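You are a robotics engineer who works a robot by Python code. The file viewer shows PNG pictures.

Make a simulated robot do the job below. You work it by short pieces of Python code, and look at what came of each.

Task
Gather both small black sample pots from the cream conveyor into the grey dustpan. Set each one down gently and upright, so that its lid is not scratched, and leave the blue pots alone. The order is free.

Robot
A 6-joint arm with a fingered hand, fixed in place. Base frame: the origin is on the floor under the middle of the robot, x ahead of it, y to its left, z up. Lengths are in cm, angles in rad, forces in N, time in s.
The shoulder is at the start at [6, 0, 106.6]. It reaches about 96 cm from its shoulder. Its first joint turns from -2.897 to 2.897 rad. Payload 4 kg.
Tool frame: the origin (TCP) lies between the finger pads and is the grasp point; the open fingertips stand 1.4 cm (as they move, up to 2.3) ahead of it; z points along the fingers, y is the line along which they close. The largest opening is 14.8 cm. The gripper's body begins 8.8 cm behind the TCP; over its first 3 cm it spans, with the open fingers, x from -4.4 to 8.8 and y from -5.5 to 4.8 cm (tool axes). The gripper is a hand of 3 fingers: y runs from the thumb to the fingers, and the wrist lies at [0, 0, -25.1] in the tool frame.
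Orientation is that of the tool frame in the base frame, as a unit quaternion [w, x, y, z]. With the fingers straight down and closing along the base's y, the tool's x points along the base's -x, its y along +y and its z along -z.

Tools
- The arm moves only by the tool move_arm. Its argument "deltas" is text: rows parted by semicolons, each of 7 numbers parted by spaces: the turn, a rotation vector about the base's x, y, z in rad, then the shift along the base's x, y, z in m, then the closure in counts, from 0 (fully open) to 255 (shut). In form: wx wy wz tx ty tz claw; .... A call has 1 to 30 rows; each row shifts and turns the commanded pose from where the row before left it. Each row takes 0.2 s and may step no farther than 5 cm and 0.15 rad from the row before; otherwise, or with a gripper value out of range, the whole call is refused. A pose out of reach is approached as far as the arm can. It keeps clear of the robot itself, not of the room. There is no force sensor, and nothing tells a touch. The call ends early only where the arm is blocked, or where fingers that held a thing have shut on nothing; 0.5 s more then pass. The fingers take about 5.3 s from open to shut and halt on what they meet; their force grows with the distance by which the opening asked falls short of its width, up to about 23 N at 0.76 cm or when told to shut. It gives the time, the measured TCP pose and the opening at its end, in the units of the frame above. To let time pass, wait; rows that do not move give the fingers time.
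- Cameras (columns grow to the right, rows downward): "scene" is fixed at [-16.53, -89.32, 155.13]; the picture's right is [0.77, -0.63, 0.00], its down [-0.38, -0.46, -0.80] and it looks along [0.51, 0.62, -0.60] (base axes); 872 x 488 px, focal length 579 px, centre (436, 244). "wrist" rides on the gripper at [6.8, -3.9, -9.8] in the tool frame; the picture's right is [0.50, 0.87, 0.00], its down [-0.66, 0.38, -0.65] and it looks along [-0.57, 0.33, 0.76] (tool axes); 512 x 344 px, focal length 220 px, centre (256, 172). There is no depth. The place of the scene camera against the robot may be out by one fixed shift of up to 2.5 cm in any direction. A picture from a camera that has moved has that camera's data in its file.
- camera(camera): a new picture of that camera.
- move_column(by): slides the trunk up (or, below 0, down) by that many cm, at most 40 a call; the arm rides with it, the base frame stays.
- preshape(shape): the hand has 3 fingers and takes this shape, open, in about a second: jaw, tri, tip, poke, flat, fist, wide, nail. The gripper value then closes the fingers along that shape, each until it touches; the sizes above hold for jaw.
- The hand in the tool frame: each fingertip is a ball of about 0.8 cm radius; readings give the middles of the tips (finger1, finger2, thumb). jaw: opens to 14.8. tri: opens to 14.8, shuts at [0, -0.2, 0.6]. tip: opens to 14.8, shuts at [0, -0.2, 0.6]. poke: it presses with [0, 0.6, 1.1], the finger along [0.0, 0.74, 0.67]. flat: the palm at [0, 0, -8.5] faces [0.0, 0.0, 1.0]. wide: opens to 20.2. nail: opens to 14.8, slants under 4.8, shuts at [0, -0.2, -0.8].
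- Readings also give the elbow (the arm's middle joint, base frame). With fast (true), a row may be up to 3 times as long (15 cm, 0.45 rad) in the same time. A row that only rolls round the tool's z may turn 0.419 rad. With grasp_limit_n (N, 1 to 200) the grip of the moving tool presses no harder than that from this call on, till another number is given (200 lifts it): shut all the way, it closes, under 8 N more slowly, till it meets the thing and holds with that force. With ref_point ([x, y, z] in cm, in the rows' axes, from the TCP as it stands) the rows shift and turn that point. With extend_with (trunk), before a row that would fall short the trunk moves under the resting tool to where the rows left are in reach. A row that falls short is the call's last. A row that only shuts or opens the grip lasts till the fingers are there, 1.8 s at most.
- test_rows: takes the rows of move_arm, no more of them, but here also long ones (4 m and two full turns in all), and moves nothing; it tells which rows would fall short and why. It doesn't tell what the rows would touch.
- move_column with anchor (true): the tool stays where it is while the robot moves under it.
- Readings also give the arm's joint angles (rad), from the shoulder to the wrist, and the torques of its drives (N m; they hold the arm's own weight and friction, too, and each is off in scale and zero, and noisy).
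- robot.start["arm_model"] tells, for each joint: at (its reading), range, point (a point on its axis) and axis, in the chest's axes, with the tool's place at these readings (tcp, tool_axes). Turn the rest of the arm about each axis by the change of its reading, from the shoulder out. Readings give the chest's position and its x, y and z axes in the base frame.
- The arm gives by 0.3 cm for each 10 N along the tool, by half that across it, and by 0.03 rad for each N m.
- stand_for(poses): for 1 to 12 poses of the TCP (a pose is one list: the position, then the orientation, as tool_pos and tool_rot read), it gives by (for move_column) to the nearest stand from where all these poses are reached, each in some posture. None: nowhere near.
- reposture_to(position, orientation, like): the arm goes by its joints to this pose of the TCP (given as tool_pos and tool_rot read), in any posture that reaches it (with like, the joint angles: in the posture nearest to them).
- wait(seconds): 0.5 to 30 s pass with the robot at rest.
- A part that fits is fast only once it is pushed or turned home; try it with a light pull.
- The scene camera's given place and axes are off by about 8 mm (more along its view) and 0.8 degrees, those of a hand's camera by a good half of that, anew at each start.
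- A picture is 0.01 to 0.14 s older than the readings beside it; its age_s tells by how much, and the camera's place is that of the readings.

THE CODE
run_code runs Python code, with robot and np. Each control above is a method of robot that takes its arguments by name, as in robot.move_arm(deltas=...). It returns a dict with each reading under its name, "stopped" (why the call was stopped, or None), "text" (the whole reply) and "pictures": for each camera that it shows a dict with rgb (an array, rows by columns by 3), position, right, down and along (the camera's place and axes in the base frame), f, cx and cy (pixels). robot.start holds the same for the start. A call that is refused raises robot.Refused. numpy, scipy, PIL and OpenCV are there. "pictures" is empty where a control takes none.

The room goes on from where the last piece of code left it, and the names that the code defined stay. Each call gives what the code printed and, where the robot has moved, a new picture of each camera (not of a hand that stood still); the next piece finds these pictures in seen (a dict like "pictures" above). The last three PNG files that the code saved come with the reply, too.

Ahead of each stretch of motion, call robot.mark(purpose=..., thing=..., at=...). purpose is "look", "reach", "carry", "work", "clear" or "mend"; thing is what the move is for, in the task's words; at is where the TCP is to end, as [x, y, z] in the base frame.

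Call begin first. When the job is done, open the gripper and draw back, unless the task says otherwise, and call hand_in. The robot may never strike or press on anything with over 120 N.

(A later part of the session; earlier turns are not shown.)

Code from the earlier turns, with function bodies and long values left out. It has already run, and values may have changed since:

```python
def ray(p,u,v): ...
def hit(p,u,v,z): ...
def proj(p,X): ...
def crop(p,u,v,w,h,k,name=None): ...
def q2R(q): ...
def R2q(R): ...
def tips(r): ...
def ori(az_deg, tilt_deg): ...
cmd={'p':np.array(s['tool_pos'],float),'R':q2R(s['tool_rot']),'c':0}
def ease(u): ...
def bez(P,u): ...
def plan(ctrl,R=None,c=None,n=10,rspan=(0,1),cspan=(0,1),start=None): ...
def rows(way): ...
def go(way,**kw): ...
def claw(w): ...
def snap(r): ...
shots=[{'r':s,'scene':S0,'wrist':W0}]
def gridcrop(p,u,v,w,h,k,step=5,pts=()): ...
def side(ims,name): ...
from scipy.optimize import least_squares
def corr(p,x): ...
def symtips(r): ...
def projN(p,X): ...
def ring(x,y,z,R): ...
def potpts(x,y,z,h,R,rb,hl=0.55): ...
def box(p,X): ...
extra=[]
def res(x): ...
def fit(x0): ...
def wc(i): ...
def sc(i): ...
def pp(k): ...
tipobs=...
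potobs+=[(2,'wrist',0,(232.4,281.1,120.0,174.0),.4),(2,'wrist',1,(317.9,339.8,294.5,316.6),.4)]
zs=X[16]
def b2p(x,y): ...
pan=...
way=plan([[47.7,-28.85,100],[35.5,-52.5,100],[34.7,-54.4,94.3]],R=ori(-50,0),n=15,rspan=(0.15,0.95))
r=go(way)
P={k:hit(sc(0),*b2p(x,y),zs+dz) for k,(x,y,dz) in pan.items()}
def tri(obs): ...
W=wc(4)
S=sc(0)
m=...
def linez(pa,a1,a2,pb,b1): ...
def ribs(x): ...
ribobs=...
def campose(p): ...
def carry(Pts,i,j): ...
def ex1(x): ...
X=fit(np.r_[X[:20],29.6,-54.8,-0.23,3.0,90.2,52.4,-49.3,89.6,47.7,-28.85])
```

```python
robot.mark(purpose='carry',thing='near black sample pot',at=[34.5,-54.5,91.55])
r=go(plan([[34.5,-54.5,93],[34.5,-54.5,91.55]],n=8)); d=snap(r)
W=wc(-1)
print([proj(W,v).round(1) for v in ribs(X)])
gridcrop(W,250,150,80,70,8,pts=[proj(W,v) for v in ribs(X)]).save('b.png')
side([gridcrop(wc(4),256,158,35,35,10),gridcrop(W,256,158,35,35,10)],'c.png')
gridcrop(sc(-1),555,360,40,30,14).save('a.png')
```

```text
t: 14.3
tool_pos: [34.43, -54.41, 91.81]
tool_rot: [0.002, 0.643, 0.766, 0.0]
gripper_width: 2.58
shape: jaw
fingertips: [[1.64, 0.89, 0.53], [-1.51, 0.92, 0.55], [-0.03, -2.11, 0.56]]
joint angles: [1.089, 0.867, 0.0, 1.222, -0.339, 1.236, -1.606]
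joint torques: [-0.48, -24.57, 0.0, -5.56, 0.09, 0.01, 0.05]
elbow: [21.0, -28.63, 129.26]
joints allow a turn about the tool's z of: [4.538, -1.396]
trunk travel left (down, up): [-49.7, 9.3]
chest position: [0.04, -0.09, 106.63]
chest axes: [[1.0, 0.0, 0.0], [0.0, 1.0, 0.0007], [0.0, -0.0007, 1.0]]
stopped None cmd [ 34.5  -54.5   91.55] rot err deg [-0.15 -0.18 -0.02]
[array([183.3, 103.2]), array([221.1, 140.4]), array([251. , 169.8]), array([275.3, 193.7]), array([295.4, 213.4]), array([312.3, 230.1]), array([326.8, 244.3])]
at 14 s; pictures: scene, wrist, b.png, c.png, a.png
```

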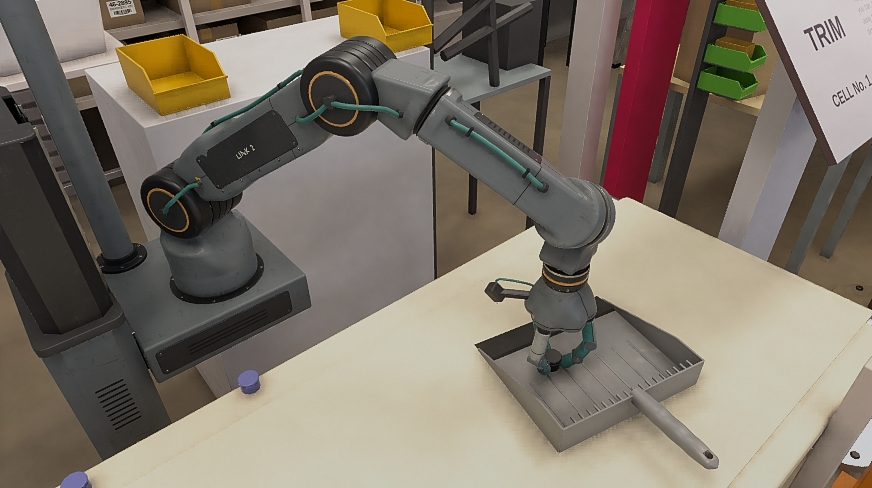

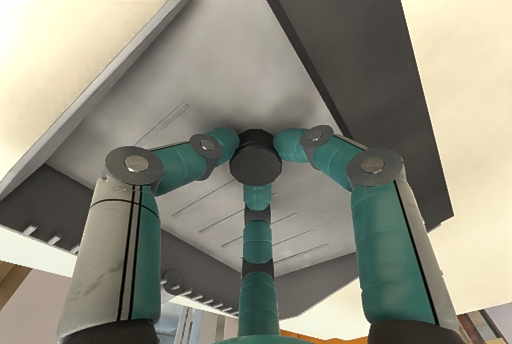

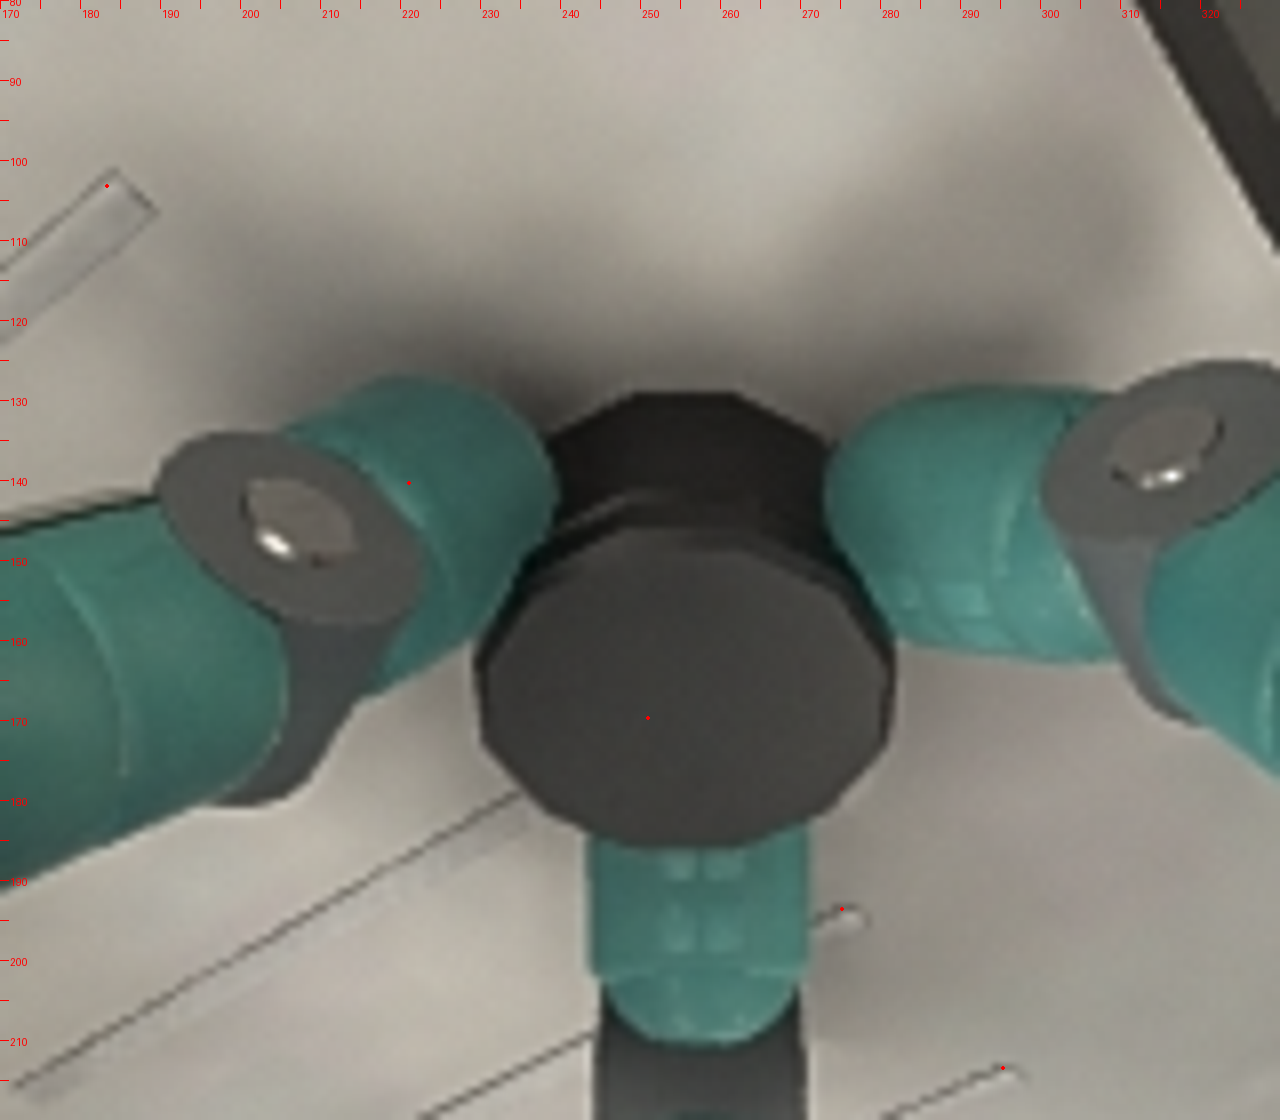

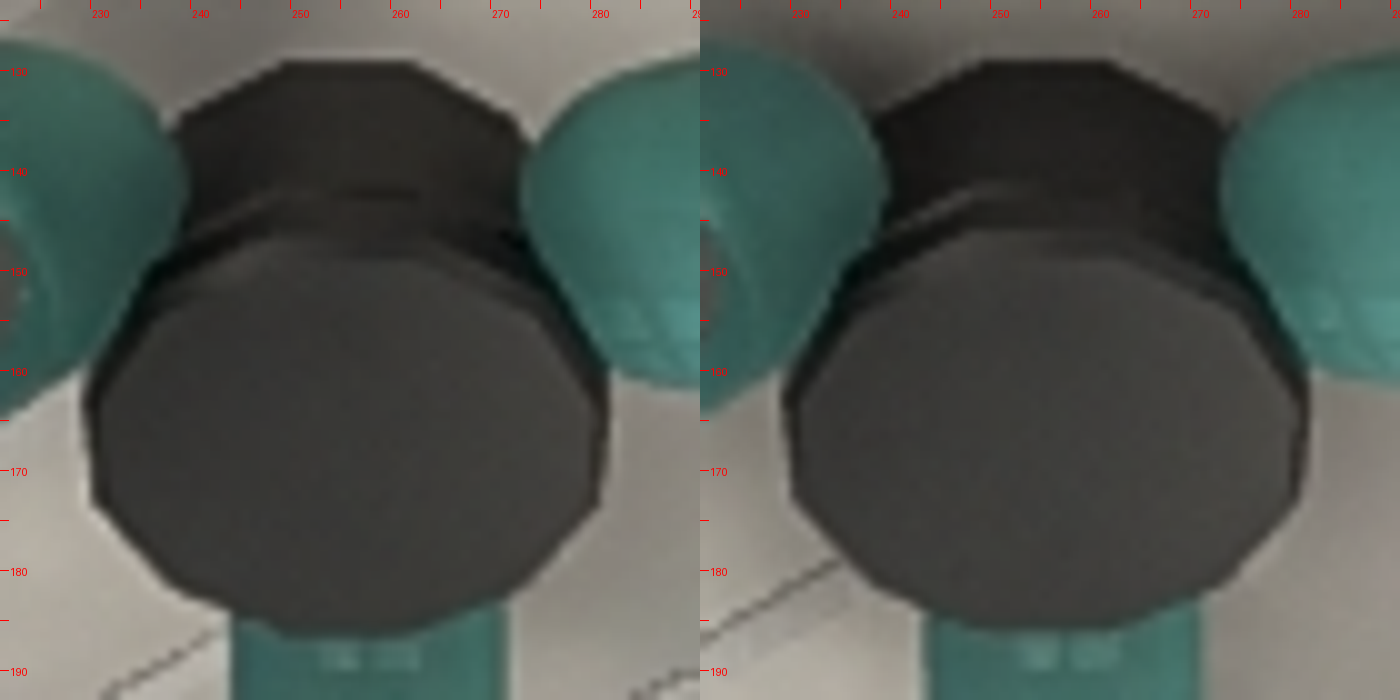

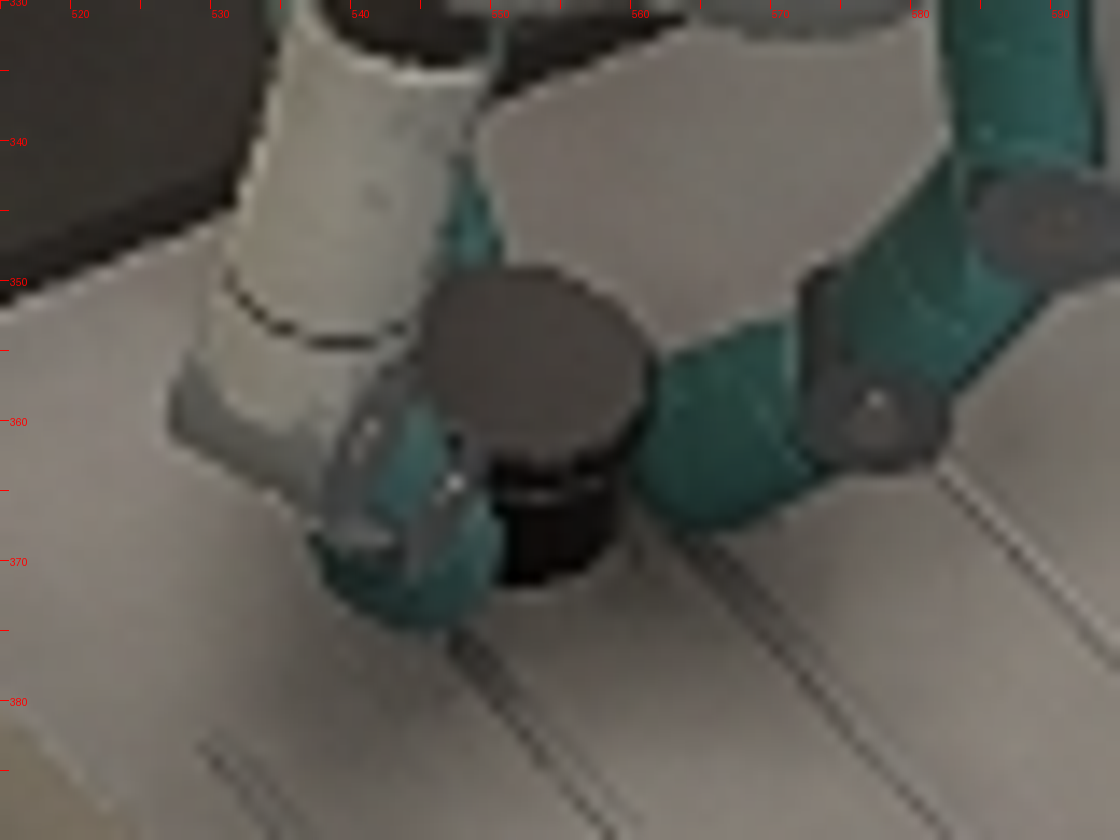

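```python
B=X[14:16].copy(); az=np.degrees(np.arctan2(B[1],B[0]-6)); er=np.array([np.cos(np.radians(az)),np.sin(np.radians(az)),0])
print(B,az)
for t in (16,18,19,20,21,22,23,24,26,28):
    g=np.r_[B,91.4]-er*0.6*np.sin(np.radians(t))
    way=[dict(p=cmd['p']+[0,0,6],R=cmd['R'],c=150),dict(p=g-er*2+[0,0,5],R=ori(az,t),c=150),dict(p=g,R=ori(az,t),c=150)]
    print(t,g.round(2),robot.test_rows(deltas=rows(way))['text'])
```

```text
[ 78.31306434 -29.73260481] -22.350752019953653
16 [ 78.16 -29.67  91.4 ] would fall short: row 3 (row 3: the arm is stretched; short by 2.7 cm and 0.0 rad; no clear posture reaches the last pose from here; it does with the tool turned by [-0.035, -0.262, 0.017] rad about the base axes; with extend_with the robot looks for a place from which the rows are in reach)
fingertips at the last pose, as now bent (base frame): [[78.0, -27.8, 90.7], [79.8, -30.3, 91.5], [76.6, -31.0, 90.7]]
18 [ 78.14 -29.66  91.4 ] every row is in reach
fingertips at the last pose, as now bent (base frame): [[78.0, -27.8, 90.7], [79.8, -30.3, 91.5], [76.7, -31.0, 90.7]]
19 [ 78.13 -29.66  91.4 ] every row is in reach
fingertips at the last pose, as now bent (base frame): [[78.0, -27.9, 90.7], [79.8, -30.3, 91.5], [76.7, -31.0, 90.6]]
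20 [ 78.12 -29.65  91.4 ] every row is in reach
fingertips at the last pose, as now bent (base frame): [[78.0, -27.8, 90.7], [79.8, -30.2, 91.6], [76.7, -31.0, 90.6]]
21 [ 78.11 -29.65  91.4 ] every row is in reach
fingertips at the last pose, as now bent (base frame): [[78.0, -27.9, 90.6], [79.8, -30.2, 91.6], [76.7, -31.0, 90.6]]
22 [ 78.11 -29.65  91.4 ] every row is in reach
fingertips at the last pose, as now bent (base frame): [[78.1, -27.9, 90.6], [79.8, -30.2, 91.6], [76.7, -31.0, 90.6]]
23 [ 78.1  -29.64  91.4 ] every row is in reach
fingertips at the last pose, as now bent (base frame): [[78.1, -27.9, 90.6], [79.8, -30.2, 91.7], [76.7, -31.0, 90.6]]
24 [ 78.09 -29.64  91.4 ] every row is in reach
fingertips at the last pose, as now bent (base frame): [[78.1, -27.9, 90.6], [79.7, -30.2, 91.7], [76.7, -31.0, 90.6]]
26 [ 78.07 -29.63  91.4 ] every row is in reach
fingertips at the last pose, as now bent (base frame): [[78.1, -27.9, 90.6], [79.7, -30.2, 91.8], [76.7, -31.0, 90.5]]
28 [ 78.05 -29.63  91.4 ] every row is in reach
fingertips at the last pose, as now bent (base frame): [[78.1, -27.9, 90.6], [79.7, -30.2, 91.8], [76.7, -31.0, 90.5]]
at 14 s; pictures: scene, wrist
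```

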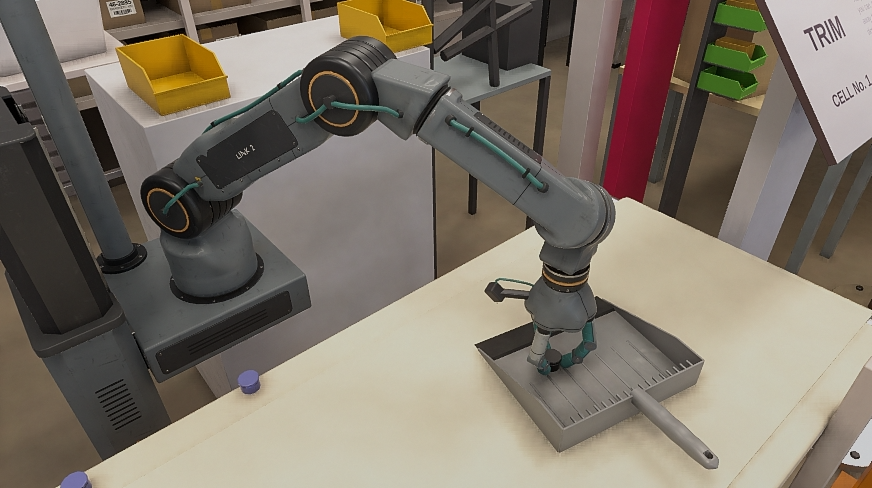

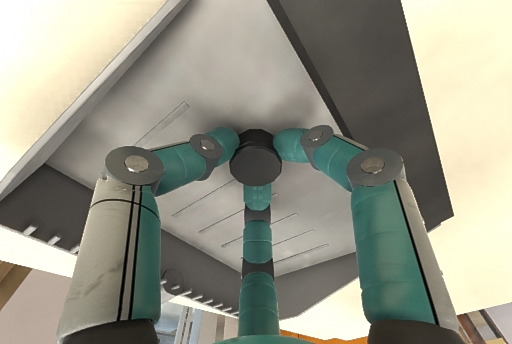

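```python
TILT=21.5
RB=ori(az,TILT); zB=RB.apply([0,0,1])
robot.mark(purpose='clear',thing='near black sample pot',at=[34.5,-54.5,96])
w1=dict(cmd,p=cmd['p']+[0,0,0.15]); w2=dict(w1,c=claw(5.4))
r=go([w1,w2]+plan([[34.5,-54.5,96]],n=5,start=w2)); d=snap(r)
gridcrop(wc(-1),256,130,80,70,6).save('a.png')
G=np.r_[B,91.3]
pre=G-5.0*zB
way=plan([[37,-52,102],pre-5*zB-er*3,pre],R=RB,n=18,rspan=(0.05,0.85))
tr=robot.test_rows(deltas=rows(way))['text'];print(tr)
if tr.startswith('every') and r['gripper_width']>4.5:
    robot.mark(purpose='reach',thing='far black sample pot',at=[float(v) for v in G.round(1)])
    r=go(way); d=snap(r)
    W=wc(-1); print(box(W,pp(1)))
    a=projN(W,pp(1)).mean(0).astype(int)
    gridcrop(W,a[0],a[1],45,40,12,pts=list(projN(W,pp(1))[::3])).save('b.png')
    gridcrop(sc(-1),598,180,40,30,12,pts=list(projN(sc(-1),symtips(r)))).save('c.png')
```

```text
t: 17.0
tool_pos: [34.4, -54.3, 96.01]
tool_rot: [0.002, 0.643, 0.766, 0.0]
gripper_width: 5.54
shape: jaw
fingertips: [[3.07, 1.69, 0.47], [-3.1, 1.68, 0.58], [-0.02, -3.49, 0.62]]
joint angles: [1.089, 0.82, 0.0, 1.171, -0.38, 1.356, -1.648]
joint torques: [-0.11, -25.83, 0.23, -6.93, -0.03, 0.03, -0.03]
elbow: [20.56, -27.68, 130.47]
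joints allow a turn about the tool's z of: [4.538, -1.222]
trunk travel left (down, up): [-49.7, 9.3]
chest position: [0.05, -0.1, 106.62]
chest axes: [[1.0, 0.0, -0.0001], [0.0, 1.0, 0.0008], [0.0001, -0.0008, 1.0]]
stopped None cmd [ 34.5 -54.5  96. ] rot err deg [-0.15 -0.18 -0.02]
every row is in reach
fingertips at the last pose, as now bent (base frame): [[76.4, -25.7, 94.9], [79.8, -30.3, 96.7], [74.2, -31.2, 94.8]]
t: 21.7
tool_pos: [76.62, -28.96, 96.05]
tool_rot: [0.185, 0.433, 0.882, 0.013]
gripper_width: 5.54
shape: jaw
fingertips: [[3.07, 1.69, 0.47], [-3.1, 1.68, 0.58], [-0.02, -3.49, 0.62]]
joint angles: [0.389, 1.049, 0.0, 0.75, -0.307, 1.134, -1.356]
joint torques: [0.45, -30.36, -0.05, -7.43, -0.01, -0.4, 0.09]
elbow: [39.19, -13.78, 123.0]
joints allow a turn about the tool's z of: [4.363, -1.571]
trunk travel left (down, up): [-49.7, 9.3]
chest position: [0.09, 0.01, 106.56]
chest axes: [[1.0, 0.0, -0.0009], [0.0, 1.0, 0.0002], [0.0009, -0.0002, 1.0]]
stopped None cmd [ 76.62 -29.04  95.95] rot err deg [0.1  0.09 0.07]
[236.87593963 276.26256132  88.71206027 134.54565914]
at 22 s; pictures: scene, wrist, a.png, b.png, c.png
```

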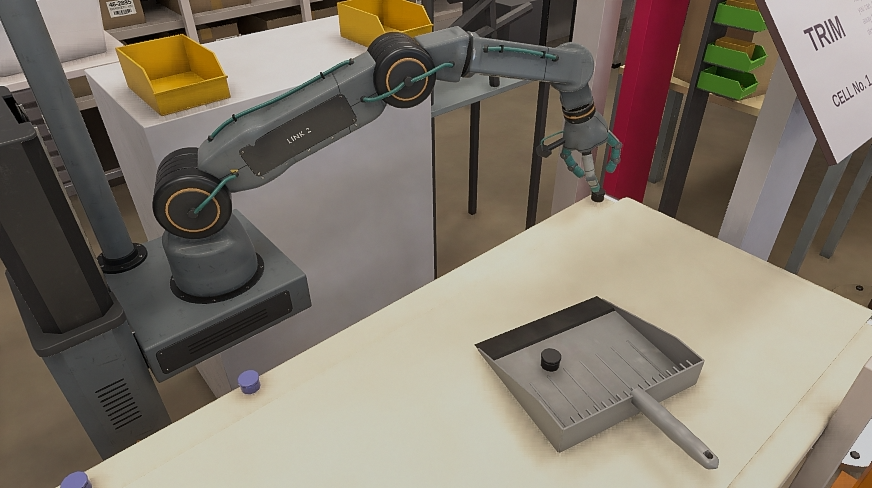

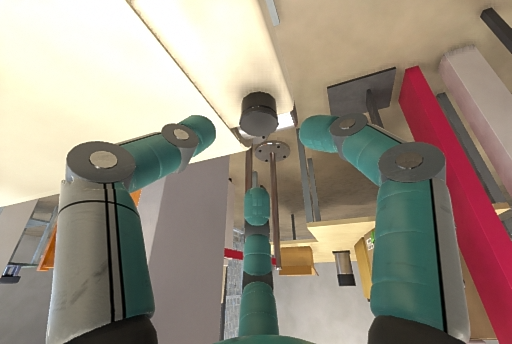

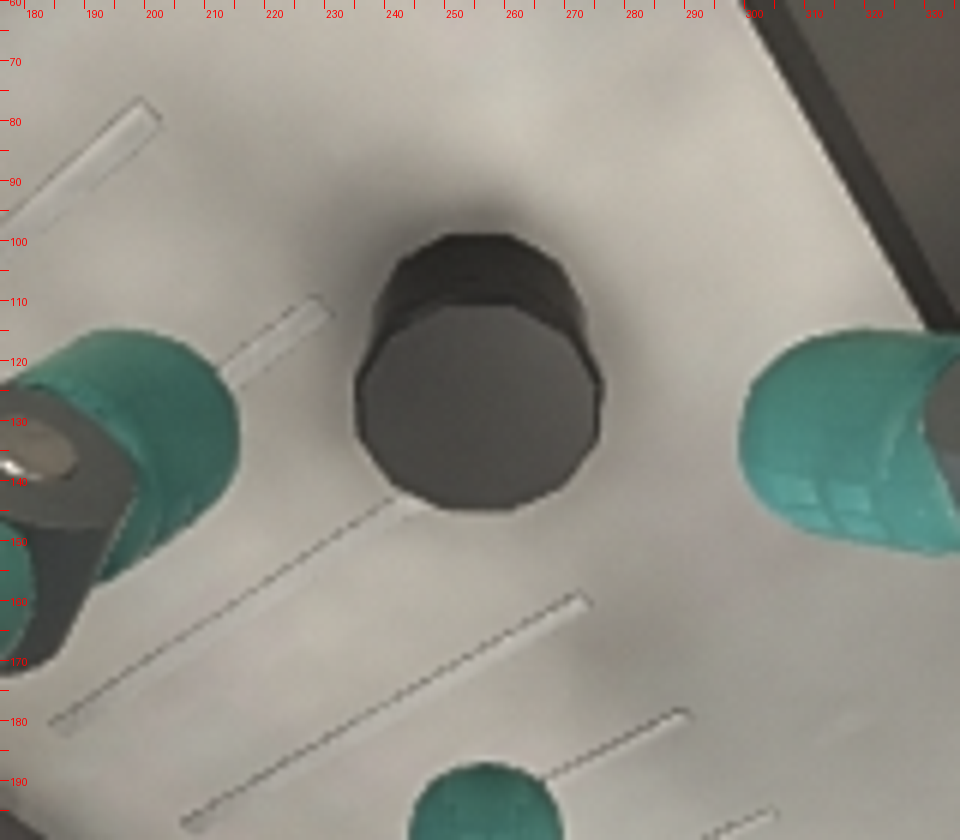

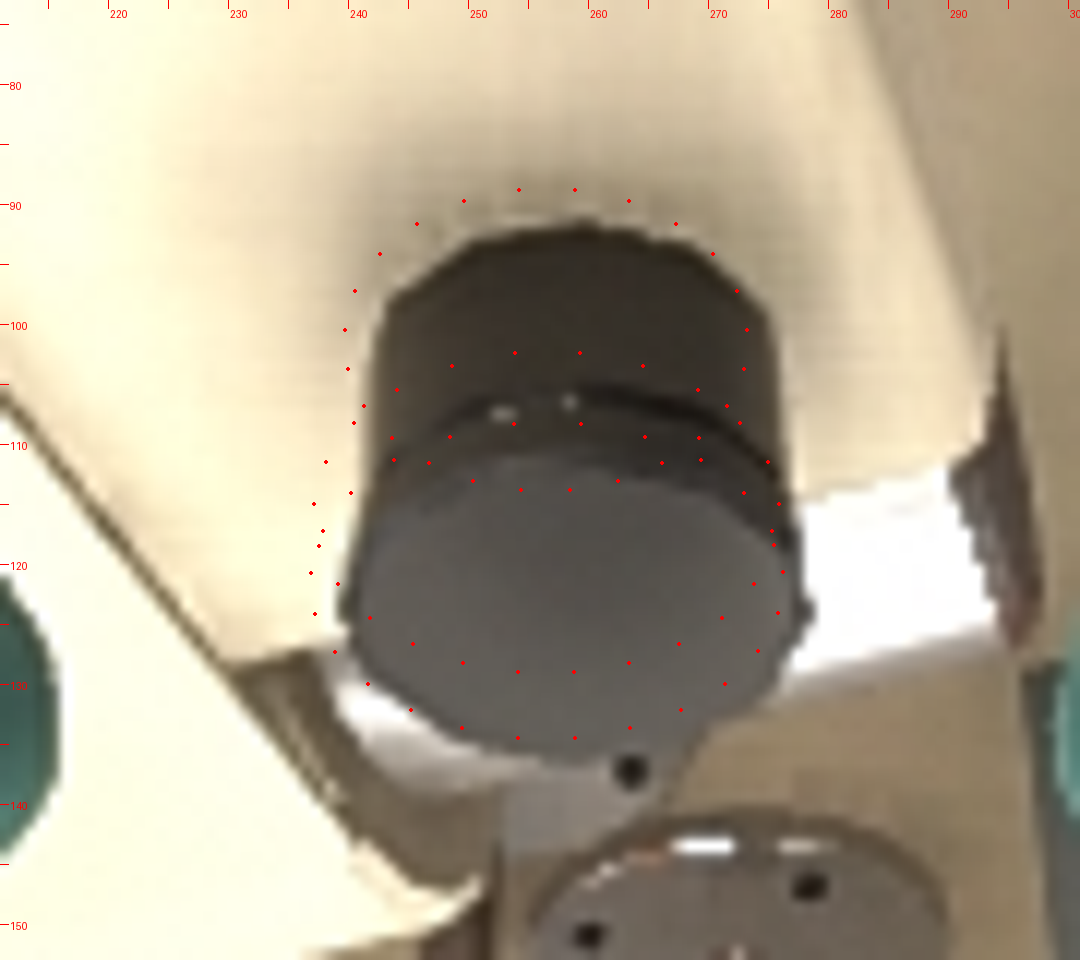

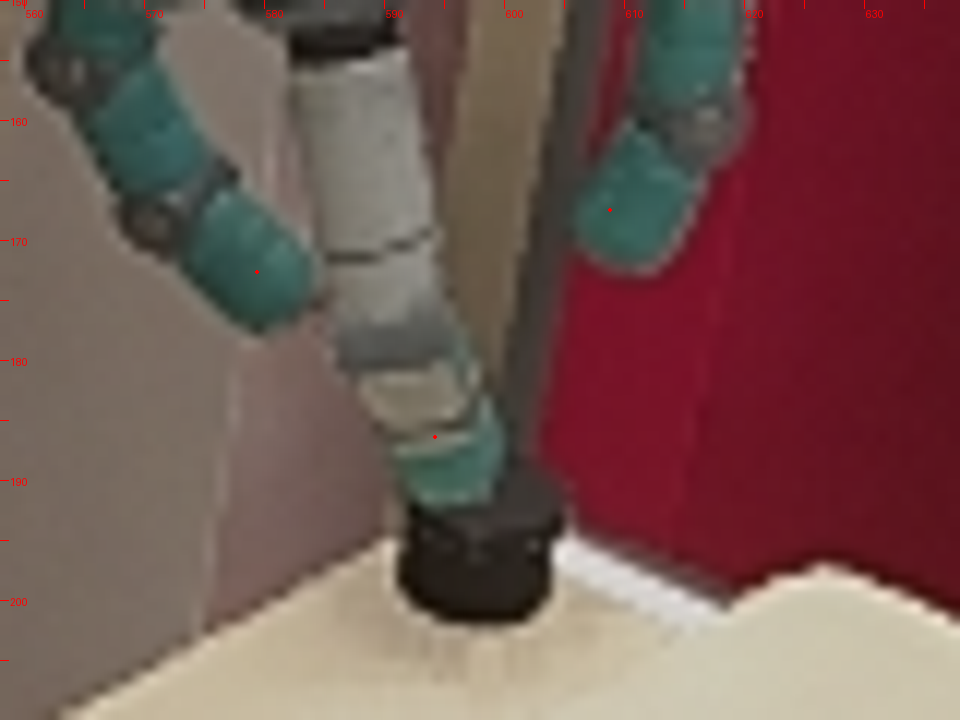

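```python
print(len(shots))
obsB=(239.2,278.7,91.3,136.7)
def locate(W,b,x0,dims=None):
    dims=X[17:20] if dims is None else dims
    f=least_squares(lambda q:box(W,potpts(*q,*dims))-b,x0); return f.x.round(2),f.fun.round(2)
print('A from 1',locate(wc(1),potobs[2][3],[47,-28,89]))
print('A from 2',locate(wc(2),potobs[4][3],[47,-28,89]))
print('A from 3',locate(wc(3),(229.1,281.8,128.8,186.4),[47,-28,89]))
print('A in pan',locate(wc(6),(235.0,276.8,98.6,145.2),[34,-54,90]))
print('B',locate(wc(7),obsB,[78,-29,89]))
potobs.append((7,'wrist',1,obsB,.4))
tipobs+=[(7,'scene',0,(579.8,173.3),.5),(7,'scene',1,(610.2,168.4),.5),(7,'scene',2,(595.2,187.8),.5)]
def ex1b(x):
    o=ex1(x); o[-4]=0; return o
extra[:]=[ex1b]
X=fit(X)
print('A from 2',locate(wc(2),potobs[4][3],[47,-28,89]))
print('B',locate(wc(7),obsB,[78,-29,89]))
for i in (0,1,2,3,4,5,6,7):
    rr=shots[i]['r']; print(i,q2R(rr['tool_rot']).inv().apply(np.array(shots[i]['wrist']['position'])-rr['tool_pos']).round(2))
```

```text
8
A from 1 (array([ 47.69, -28.79,  89.56]), array([-0.07,  0.07,  0.06, -0.07]))
A from 2 (array([ 47.6 , -28.8 ,  89.55]), array([ 0.1 , -0.1 , -0.09,  0.09]))
A from 3 (array([ 47.5 , -28.8 ,  89.53]), array([ 0.18, -0.18, -0.18,  0.18]))
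A in pan (array([ 34.34, -54.36,  90.14]), array([ 0.24, -0.24, -0.22,  0.22]))
B (array([ 78.48, -29.61,  89.58]), array([ 0.08, -0.08, -0.07,  0.08]))
cams [ 0.352 -0.183  0.319  0.017  0.002  0.017 -0.217  0.009 -0.095 -0.003  0.002 -0.   ]
A,B,z,h,R,rb [ 47.63 -28.81  78.46 -29.6   89.55   2.01   1.47   1.33  29.43 -54.89  -0.22   3.01  90.1   52.47 -49.22  89.68  47.48 -28.8 ]
sd [0.04 0.03 0.07 0.04 0.06 0.04 0.01 0.02 0.05 0.05 0.   0.01 0.07 0.2  0.07 0.16 0.05 0.03]
[ 0.2 -0.1  0.2  1.7  0.2  1.7 -0.6  0.  -0.3 -0.4  0.4 -0.1  0.4  1.7  0.4 -0.2  0.7  0.9  0.4 -1.7  0.3 -0.3 -1.8 -2.2  0.3 -0.6 -2.   0.9  0.   1.6  0.5
 -0.5 -0.3  0.7 -1.1 -1.3  1.1  0.2 -0.7  1.3  1.3  0.2  0.2 -1.6 -0.3 -0.9 -1.3 -1.5 -0.6 -1.   0.4  0.1  2.  -0.2  0.9 -1.3 -0.8 -0.7 -1.  -0.8  0.3  1.2
  1.1  1.2  0.   1.7  0.9 -0.3  0.9  0.5 -1.2  0.4 -0.  -0.5 -0.9 -0.1 -0.1 -0.5 -0.9  0.6  0.2  0.2  0.5  0.6  0.2  0.7  0.2 -0.8  0.1 -0.2 -0.  -0.1 -0.
  0.5 -0.1  0.2  0.   0.1  0.2 -0.1 -0.6 -0.1  1.   0.6  0.4  0.6 -0.3 -0.3 -0.2  0.   0.5 -0.3  1.2]
A from 2 (array([ 47.55, -28.79,  89.61]), array([ 0.05, -0.05, -0.04,  0.05]))
B (array([ 78.42, -29.59,  89.61]), array([ 0., -0., -0.,  0.]))
0 [ 6.82 -3.85 -9.73]
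1 [ 6.93 -3.83 -9.82]
2 [ 7.12 -3.99 -9.91]
3 [ 6.91 -4.05 -9.88]
4 [ 6.8  -4.23 -9.79]
5 [ 6.8  -3.94 -9.77]
6 [ 6.8  -3.84 -9.91]
7 [ 6.82 -3.87 -9.76]
at 22 s; pictures: none, as the robot has not moved
```

```python
G=np.array([78.46,-29.68,91.33])
robot.mark(purpose='reach',thing='far black sample pot',at=[78.5,-29.7,91.3])
way=plan([G-0.1*er+[0,0,2.2],G+[0,0,0.6]],c=claw(4.4),n=7)
print(robot.test_rows(deltas=rows(way))['text'])
r=go(way); d=snap(r)
W=wc(-1); print(box(W,pp(1))); print(symtips(r).round(2))
a=projN(W,pp(1)).mean(0).astype(int)
gridcrop(W,a[0],a[1]+8,70,55,10,pts=list(projN(W,pp(1))[::3])+list(projN(W,symtips(r)))).save('b.png')
gridcrop(sc(-1),598,190,40,30,12,pts=list(projN(sc(-1),symtips(r)))).save('c.png')
```

```text
every row is in reach
fingertips at the last pose, as now bent (base frame): [[78.3, -26.3, 90.9], [81.6, -30.9, 92.7], [76.0, -31.9, 90.8]]
t: 23.5
tool_pos: [78.4, -29.58, 91.99]
tool_rot: [0.185, 0.433, 0.882, 0.013]
gripper_width: 4.52
shape: jaw
fingertips: [[2.57, 1.46, 0.46], [-2.47, 1.5, 0.6], [-0.03, -3.06, 0.63]]
joint angles: [0.389, 1.185, 0.0, 0.583, -0.321, 1.175, -1.367]
joint torques: [-0.19, -30.67, -0.23, -7.68, -0.02, -0.29, 0.05]
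elbow: [40.78, -14.2, 117.78]
joints allow a turn about the tool's z of: [4.363, -1.571]
trunk travel left (down, up): [-49.7, 9.3]
chest position: [0.1, 0.01, 106.56]
chest axes: [[1.0, 0.0, -0.001], [0.0, 1.0, 0.0002], [0.001, -0.0002, 1.0]]
stopped None cmd [ 78.46 -29.68  91.93] rot err deg [0.1  0.09 0.07]
[235.02593554 285.42314196 115.65842344 169.67541544]
[[ 78.29 -26.75  90.93]
 [ 81.15 -30.71  92.55]
 [ 76.34 -31.51  90.92]]
at 23 s; pictures: scene, wrist, b.png, c.png
```

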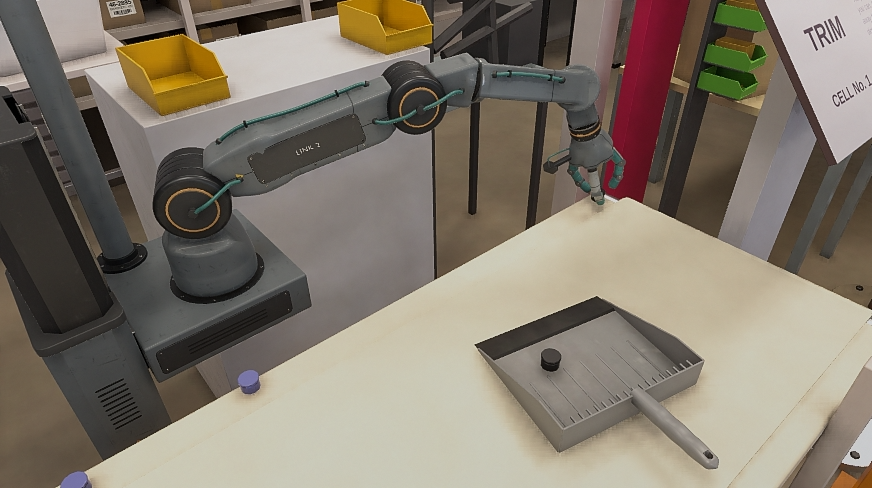

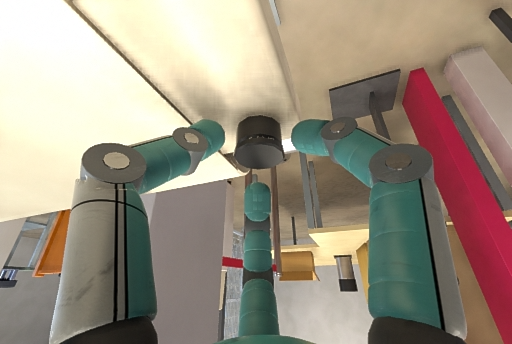

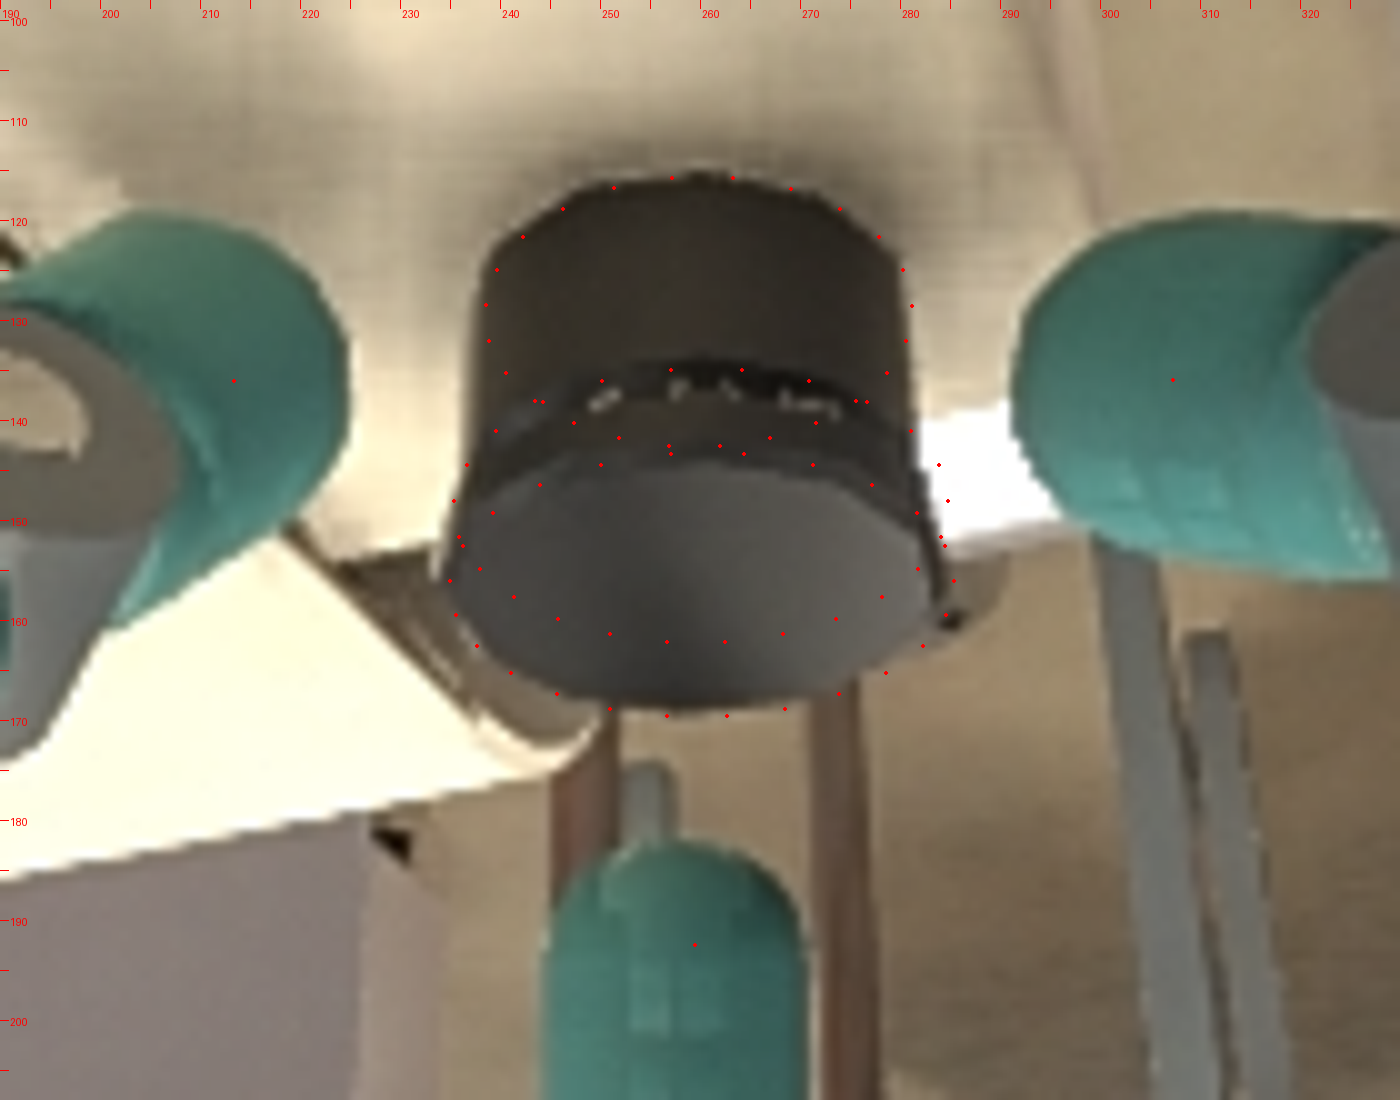

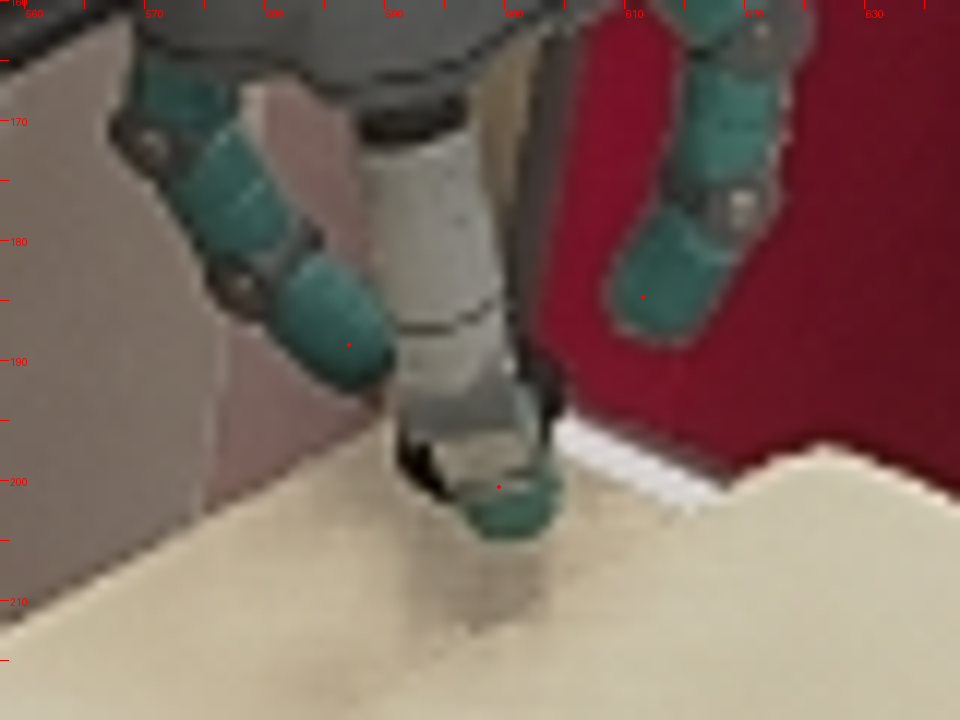

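```python
G2=G+np.array([0.03,0.05,-0.02])
way=plan([G2],c=claw(3.4),n=4)
way+=[dict(way[-1],c=255)]
r=go(way,grasp_limit_n=6); d=snap(r)
W=wc(-1); print(box(W,pp(1))); print(tips(r).round(2))
a=projN(W,pp(1)).mean(0).astype(int)
gridcrop(W,258,155,70,55,10,pts=list(projN(W,pp(1))[::3])).save('b.png')
gridcrop(sc(-1),598,190,40,30,12).save('c.png')
```

```text
t: 25.7
tool_pos: [78.6, -29.46, 91.32]
tool_rot: [0.185, 0.433, 0.882, 0.013]
gripper_width: 2.56
shape: jaw
fingertips: [[1.76, 1.07, 0.6], [-1.69, 1.01, 0.48], [0.0, -2.01, 0.55]]
joint angles: [0.387, 1.187, 0.0, 0.597, -0.316, 1.155, -1.36]
joint torques: [-0.03, -30.53, -0.02, -7.05, -0.06, -0.34, 0.01]
elbow: [40.86, -14.39, 117.9]
joints allow a turn about the tool's z of: [4.363, -1.571]
trunk travel left (down, up): [-49.7, 9.3]
chest position: [0.09, 0.01, 106.56]
chest axes: [[1.0, 0.0, -0.0009], [0.0, 1.0, 0.0002], [0.0009, -0.0002, 1.0]]
stopped None cmd [ 78.49 -29.63  91.31] rot err deg [0.1  0.09 0.07]
[231.44181939 282.65244785 123.9327477  177.83947575]
[[ 78.64 -27.52  90.4 ]
 [ 80.47 -30.19  91.59]
 [ 77.26 -30.79  90.44]]
at 26 s; pictures: scene, wrist, b.png, c.png
```

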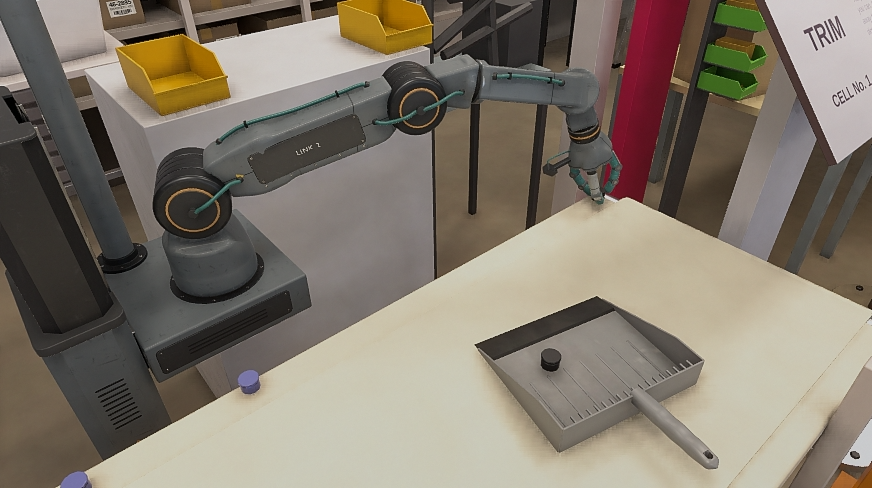

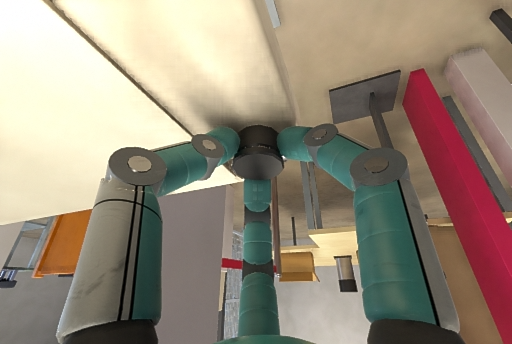

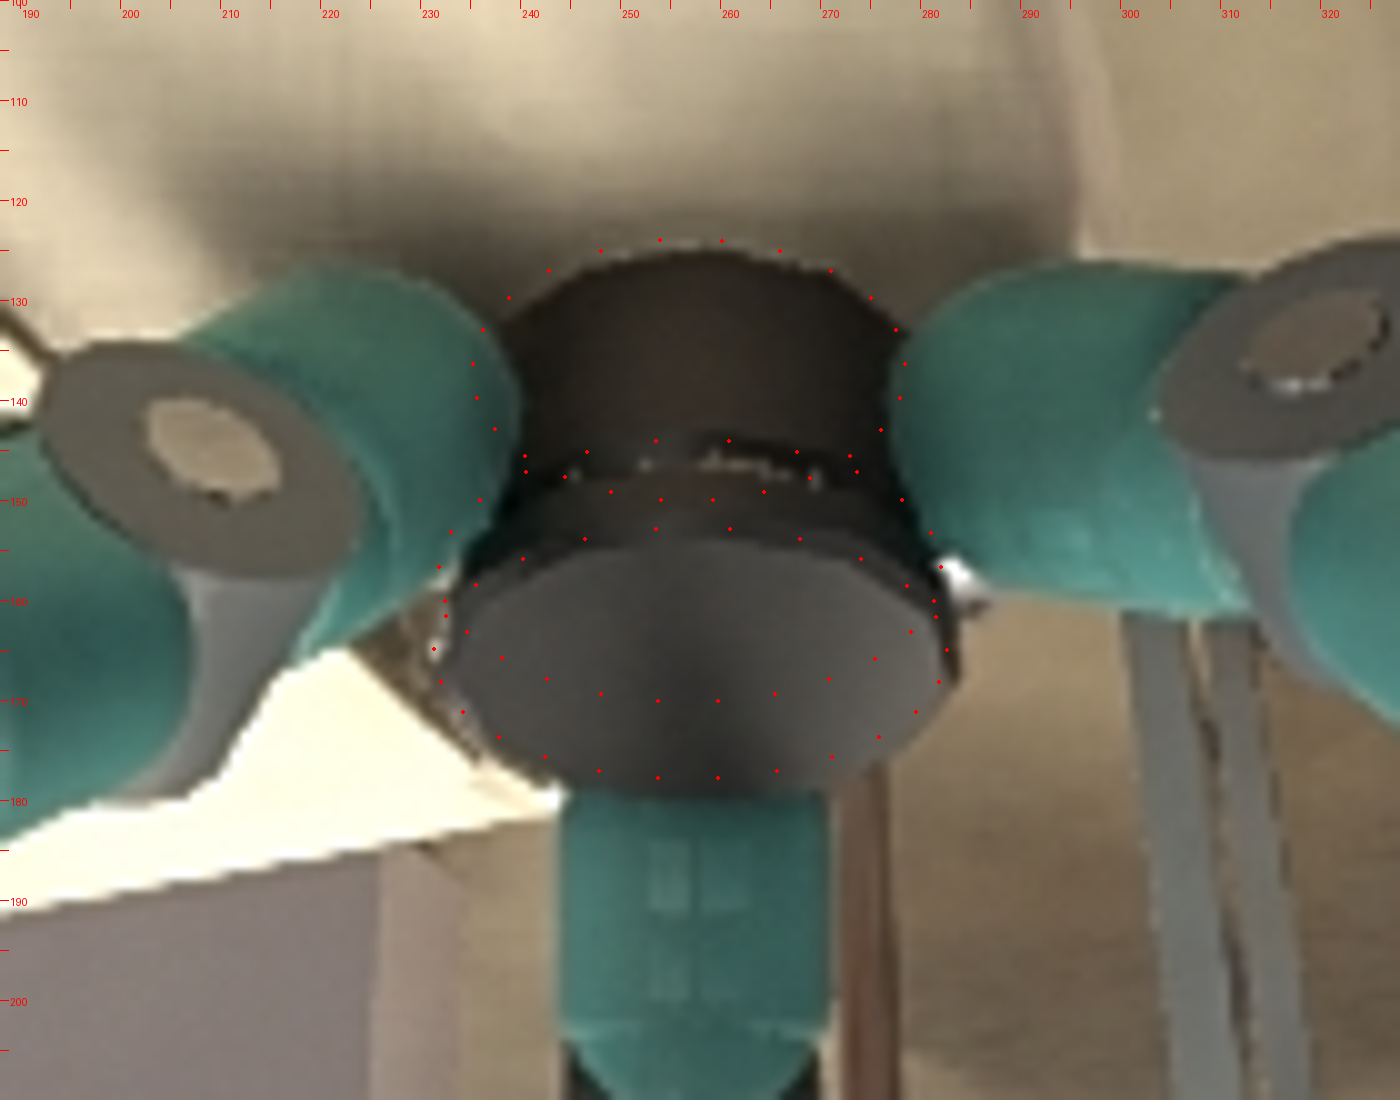

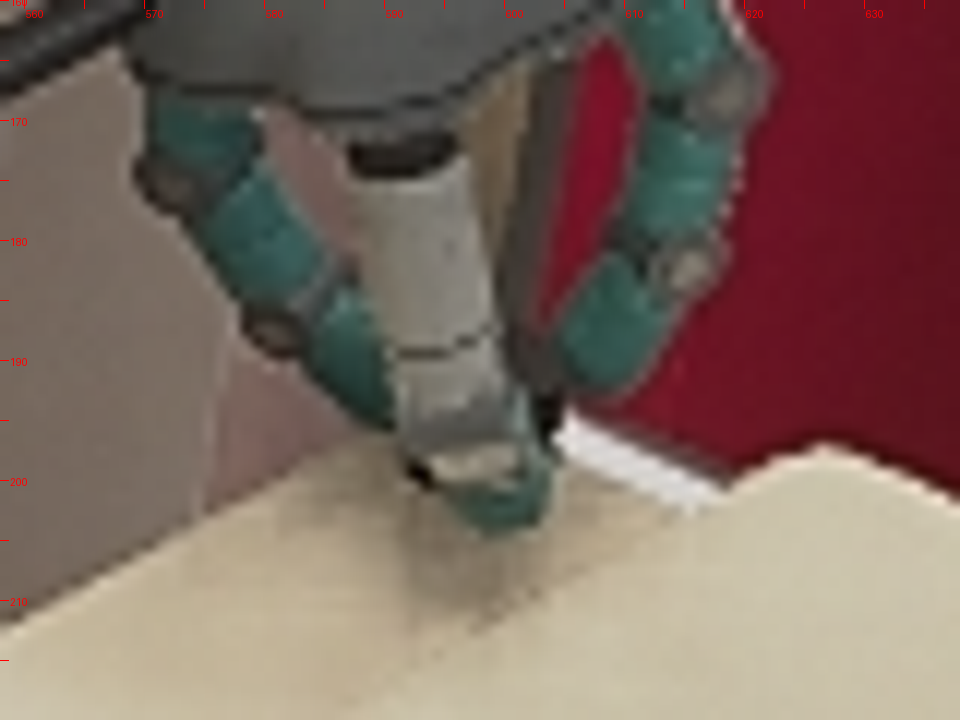

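```python
robot.mark(purpose='carry',thing='far black sample pot',at=[43.0,-56.4,91.9])
p0=cmd['p'].copy()
way=plan([p0+[-0.6,-0.2,8],[47,-49,99.5],[43.0,-56.4,94.2]],R=ori(-57,TILT),n=21,rspan=(0.1,0.95))
tr=robot.test_rows(deltas=rows(way))['text'];print(tr)
print(np.array([w['p'] for w in way]).round(1))
if tr.startswith('every'):
    r=go(way); d=snap(r)
    W=wc(-1)
    side([gridcrop(wc(9),258,155,40,40,10),gridcrop(W,258,155,40,40,10)],'c.png')
    gridcrop(W,256,150,150,100,5,step=10,pts=[proj(W,v) for v in ribs(X)]).save('b.png')
    gridcrop(sc(-1),580,335,50,40,12).save('a.png')
```

```text
every row is in reach
fingertips at the last pose, as now bent (base frame): [[44.2, -54.7, 93.3], [44.1, -58.0, 94.5], [41.2, -56.7, 93.3]]
[[ 78.5 -29.6  91.6]
 [ 78.2 -29.8  92.3]
 [ 77.6 -30.2  93.3]
 [ 76.4 -30.9  94.4]
 [ 74.7 -32.   95.3]
 [ 72.6 -33.3  96.1]
 [ 70.2 -34.8  96.7]
 [ 67.6 -36.6  97.2]
 [ 64.8 -38.4  97.5]
 [ 61.9 -40.4  97.7]
 [ 59.  -42.4  97.8]
 [ 56.2 -44.5  97.7]
 [ 53.5 -46.5  97.6]
 [ 51.  -48.4  97.2]
 [ 48.8 -50.3  96.8]
 [ 46.9 -52.   96.3]
 [ 45.3 -53.5  95.8]
 [ 44.2 -54.7  95.2]
 [ 43.5 -55.6  94.7]
 [ 43.1 -56.2  94.3]
 [ 43.  -56.4  94.2]]
t: 30.7
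tool_pos: [42.91, -56.36, 94.17]
tool_rot: [0.181, 0.675, 0.714, -0.042]
gripper_width: 2.54
shape: jaw
fingertips: [[1.76, 0.98, 0.6], [-1.73, 0.86, 0.61], [0.0, -2.01, 0.55]]
joint angles: [0.99, 0.777, 0.0, 1.384, -0.182, 0.703, -1.227]
joint torques: [-0.61, -25.18, 0.1, -7.04, -0.1, -0.23, 0.06]
elbow: [22.46, -25.46, 131.98]
joints allow a turn about the tool's z of: [4.189, -1.745]
trunk travel left (down, up): [-49.7, 9.3]
chest position: [0.03, -0.02, 106.57]
chest axes: [[1.0, 0.0, -0.0002], [0.0, 1.0, 0.0007], [0.0002, -0.0007, 1.0]]
stopped None cmd [ 43.  -56.4  94.2] rot err deg [ 0.14 -0.05  0.24]
at 31 s; pictures: scene, wrist, c.png, b.png, a.png
```

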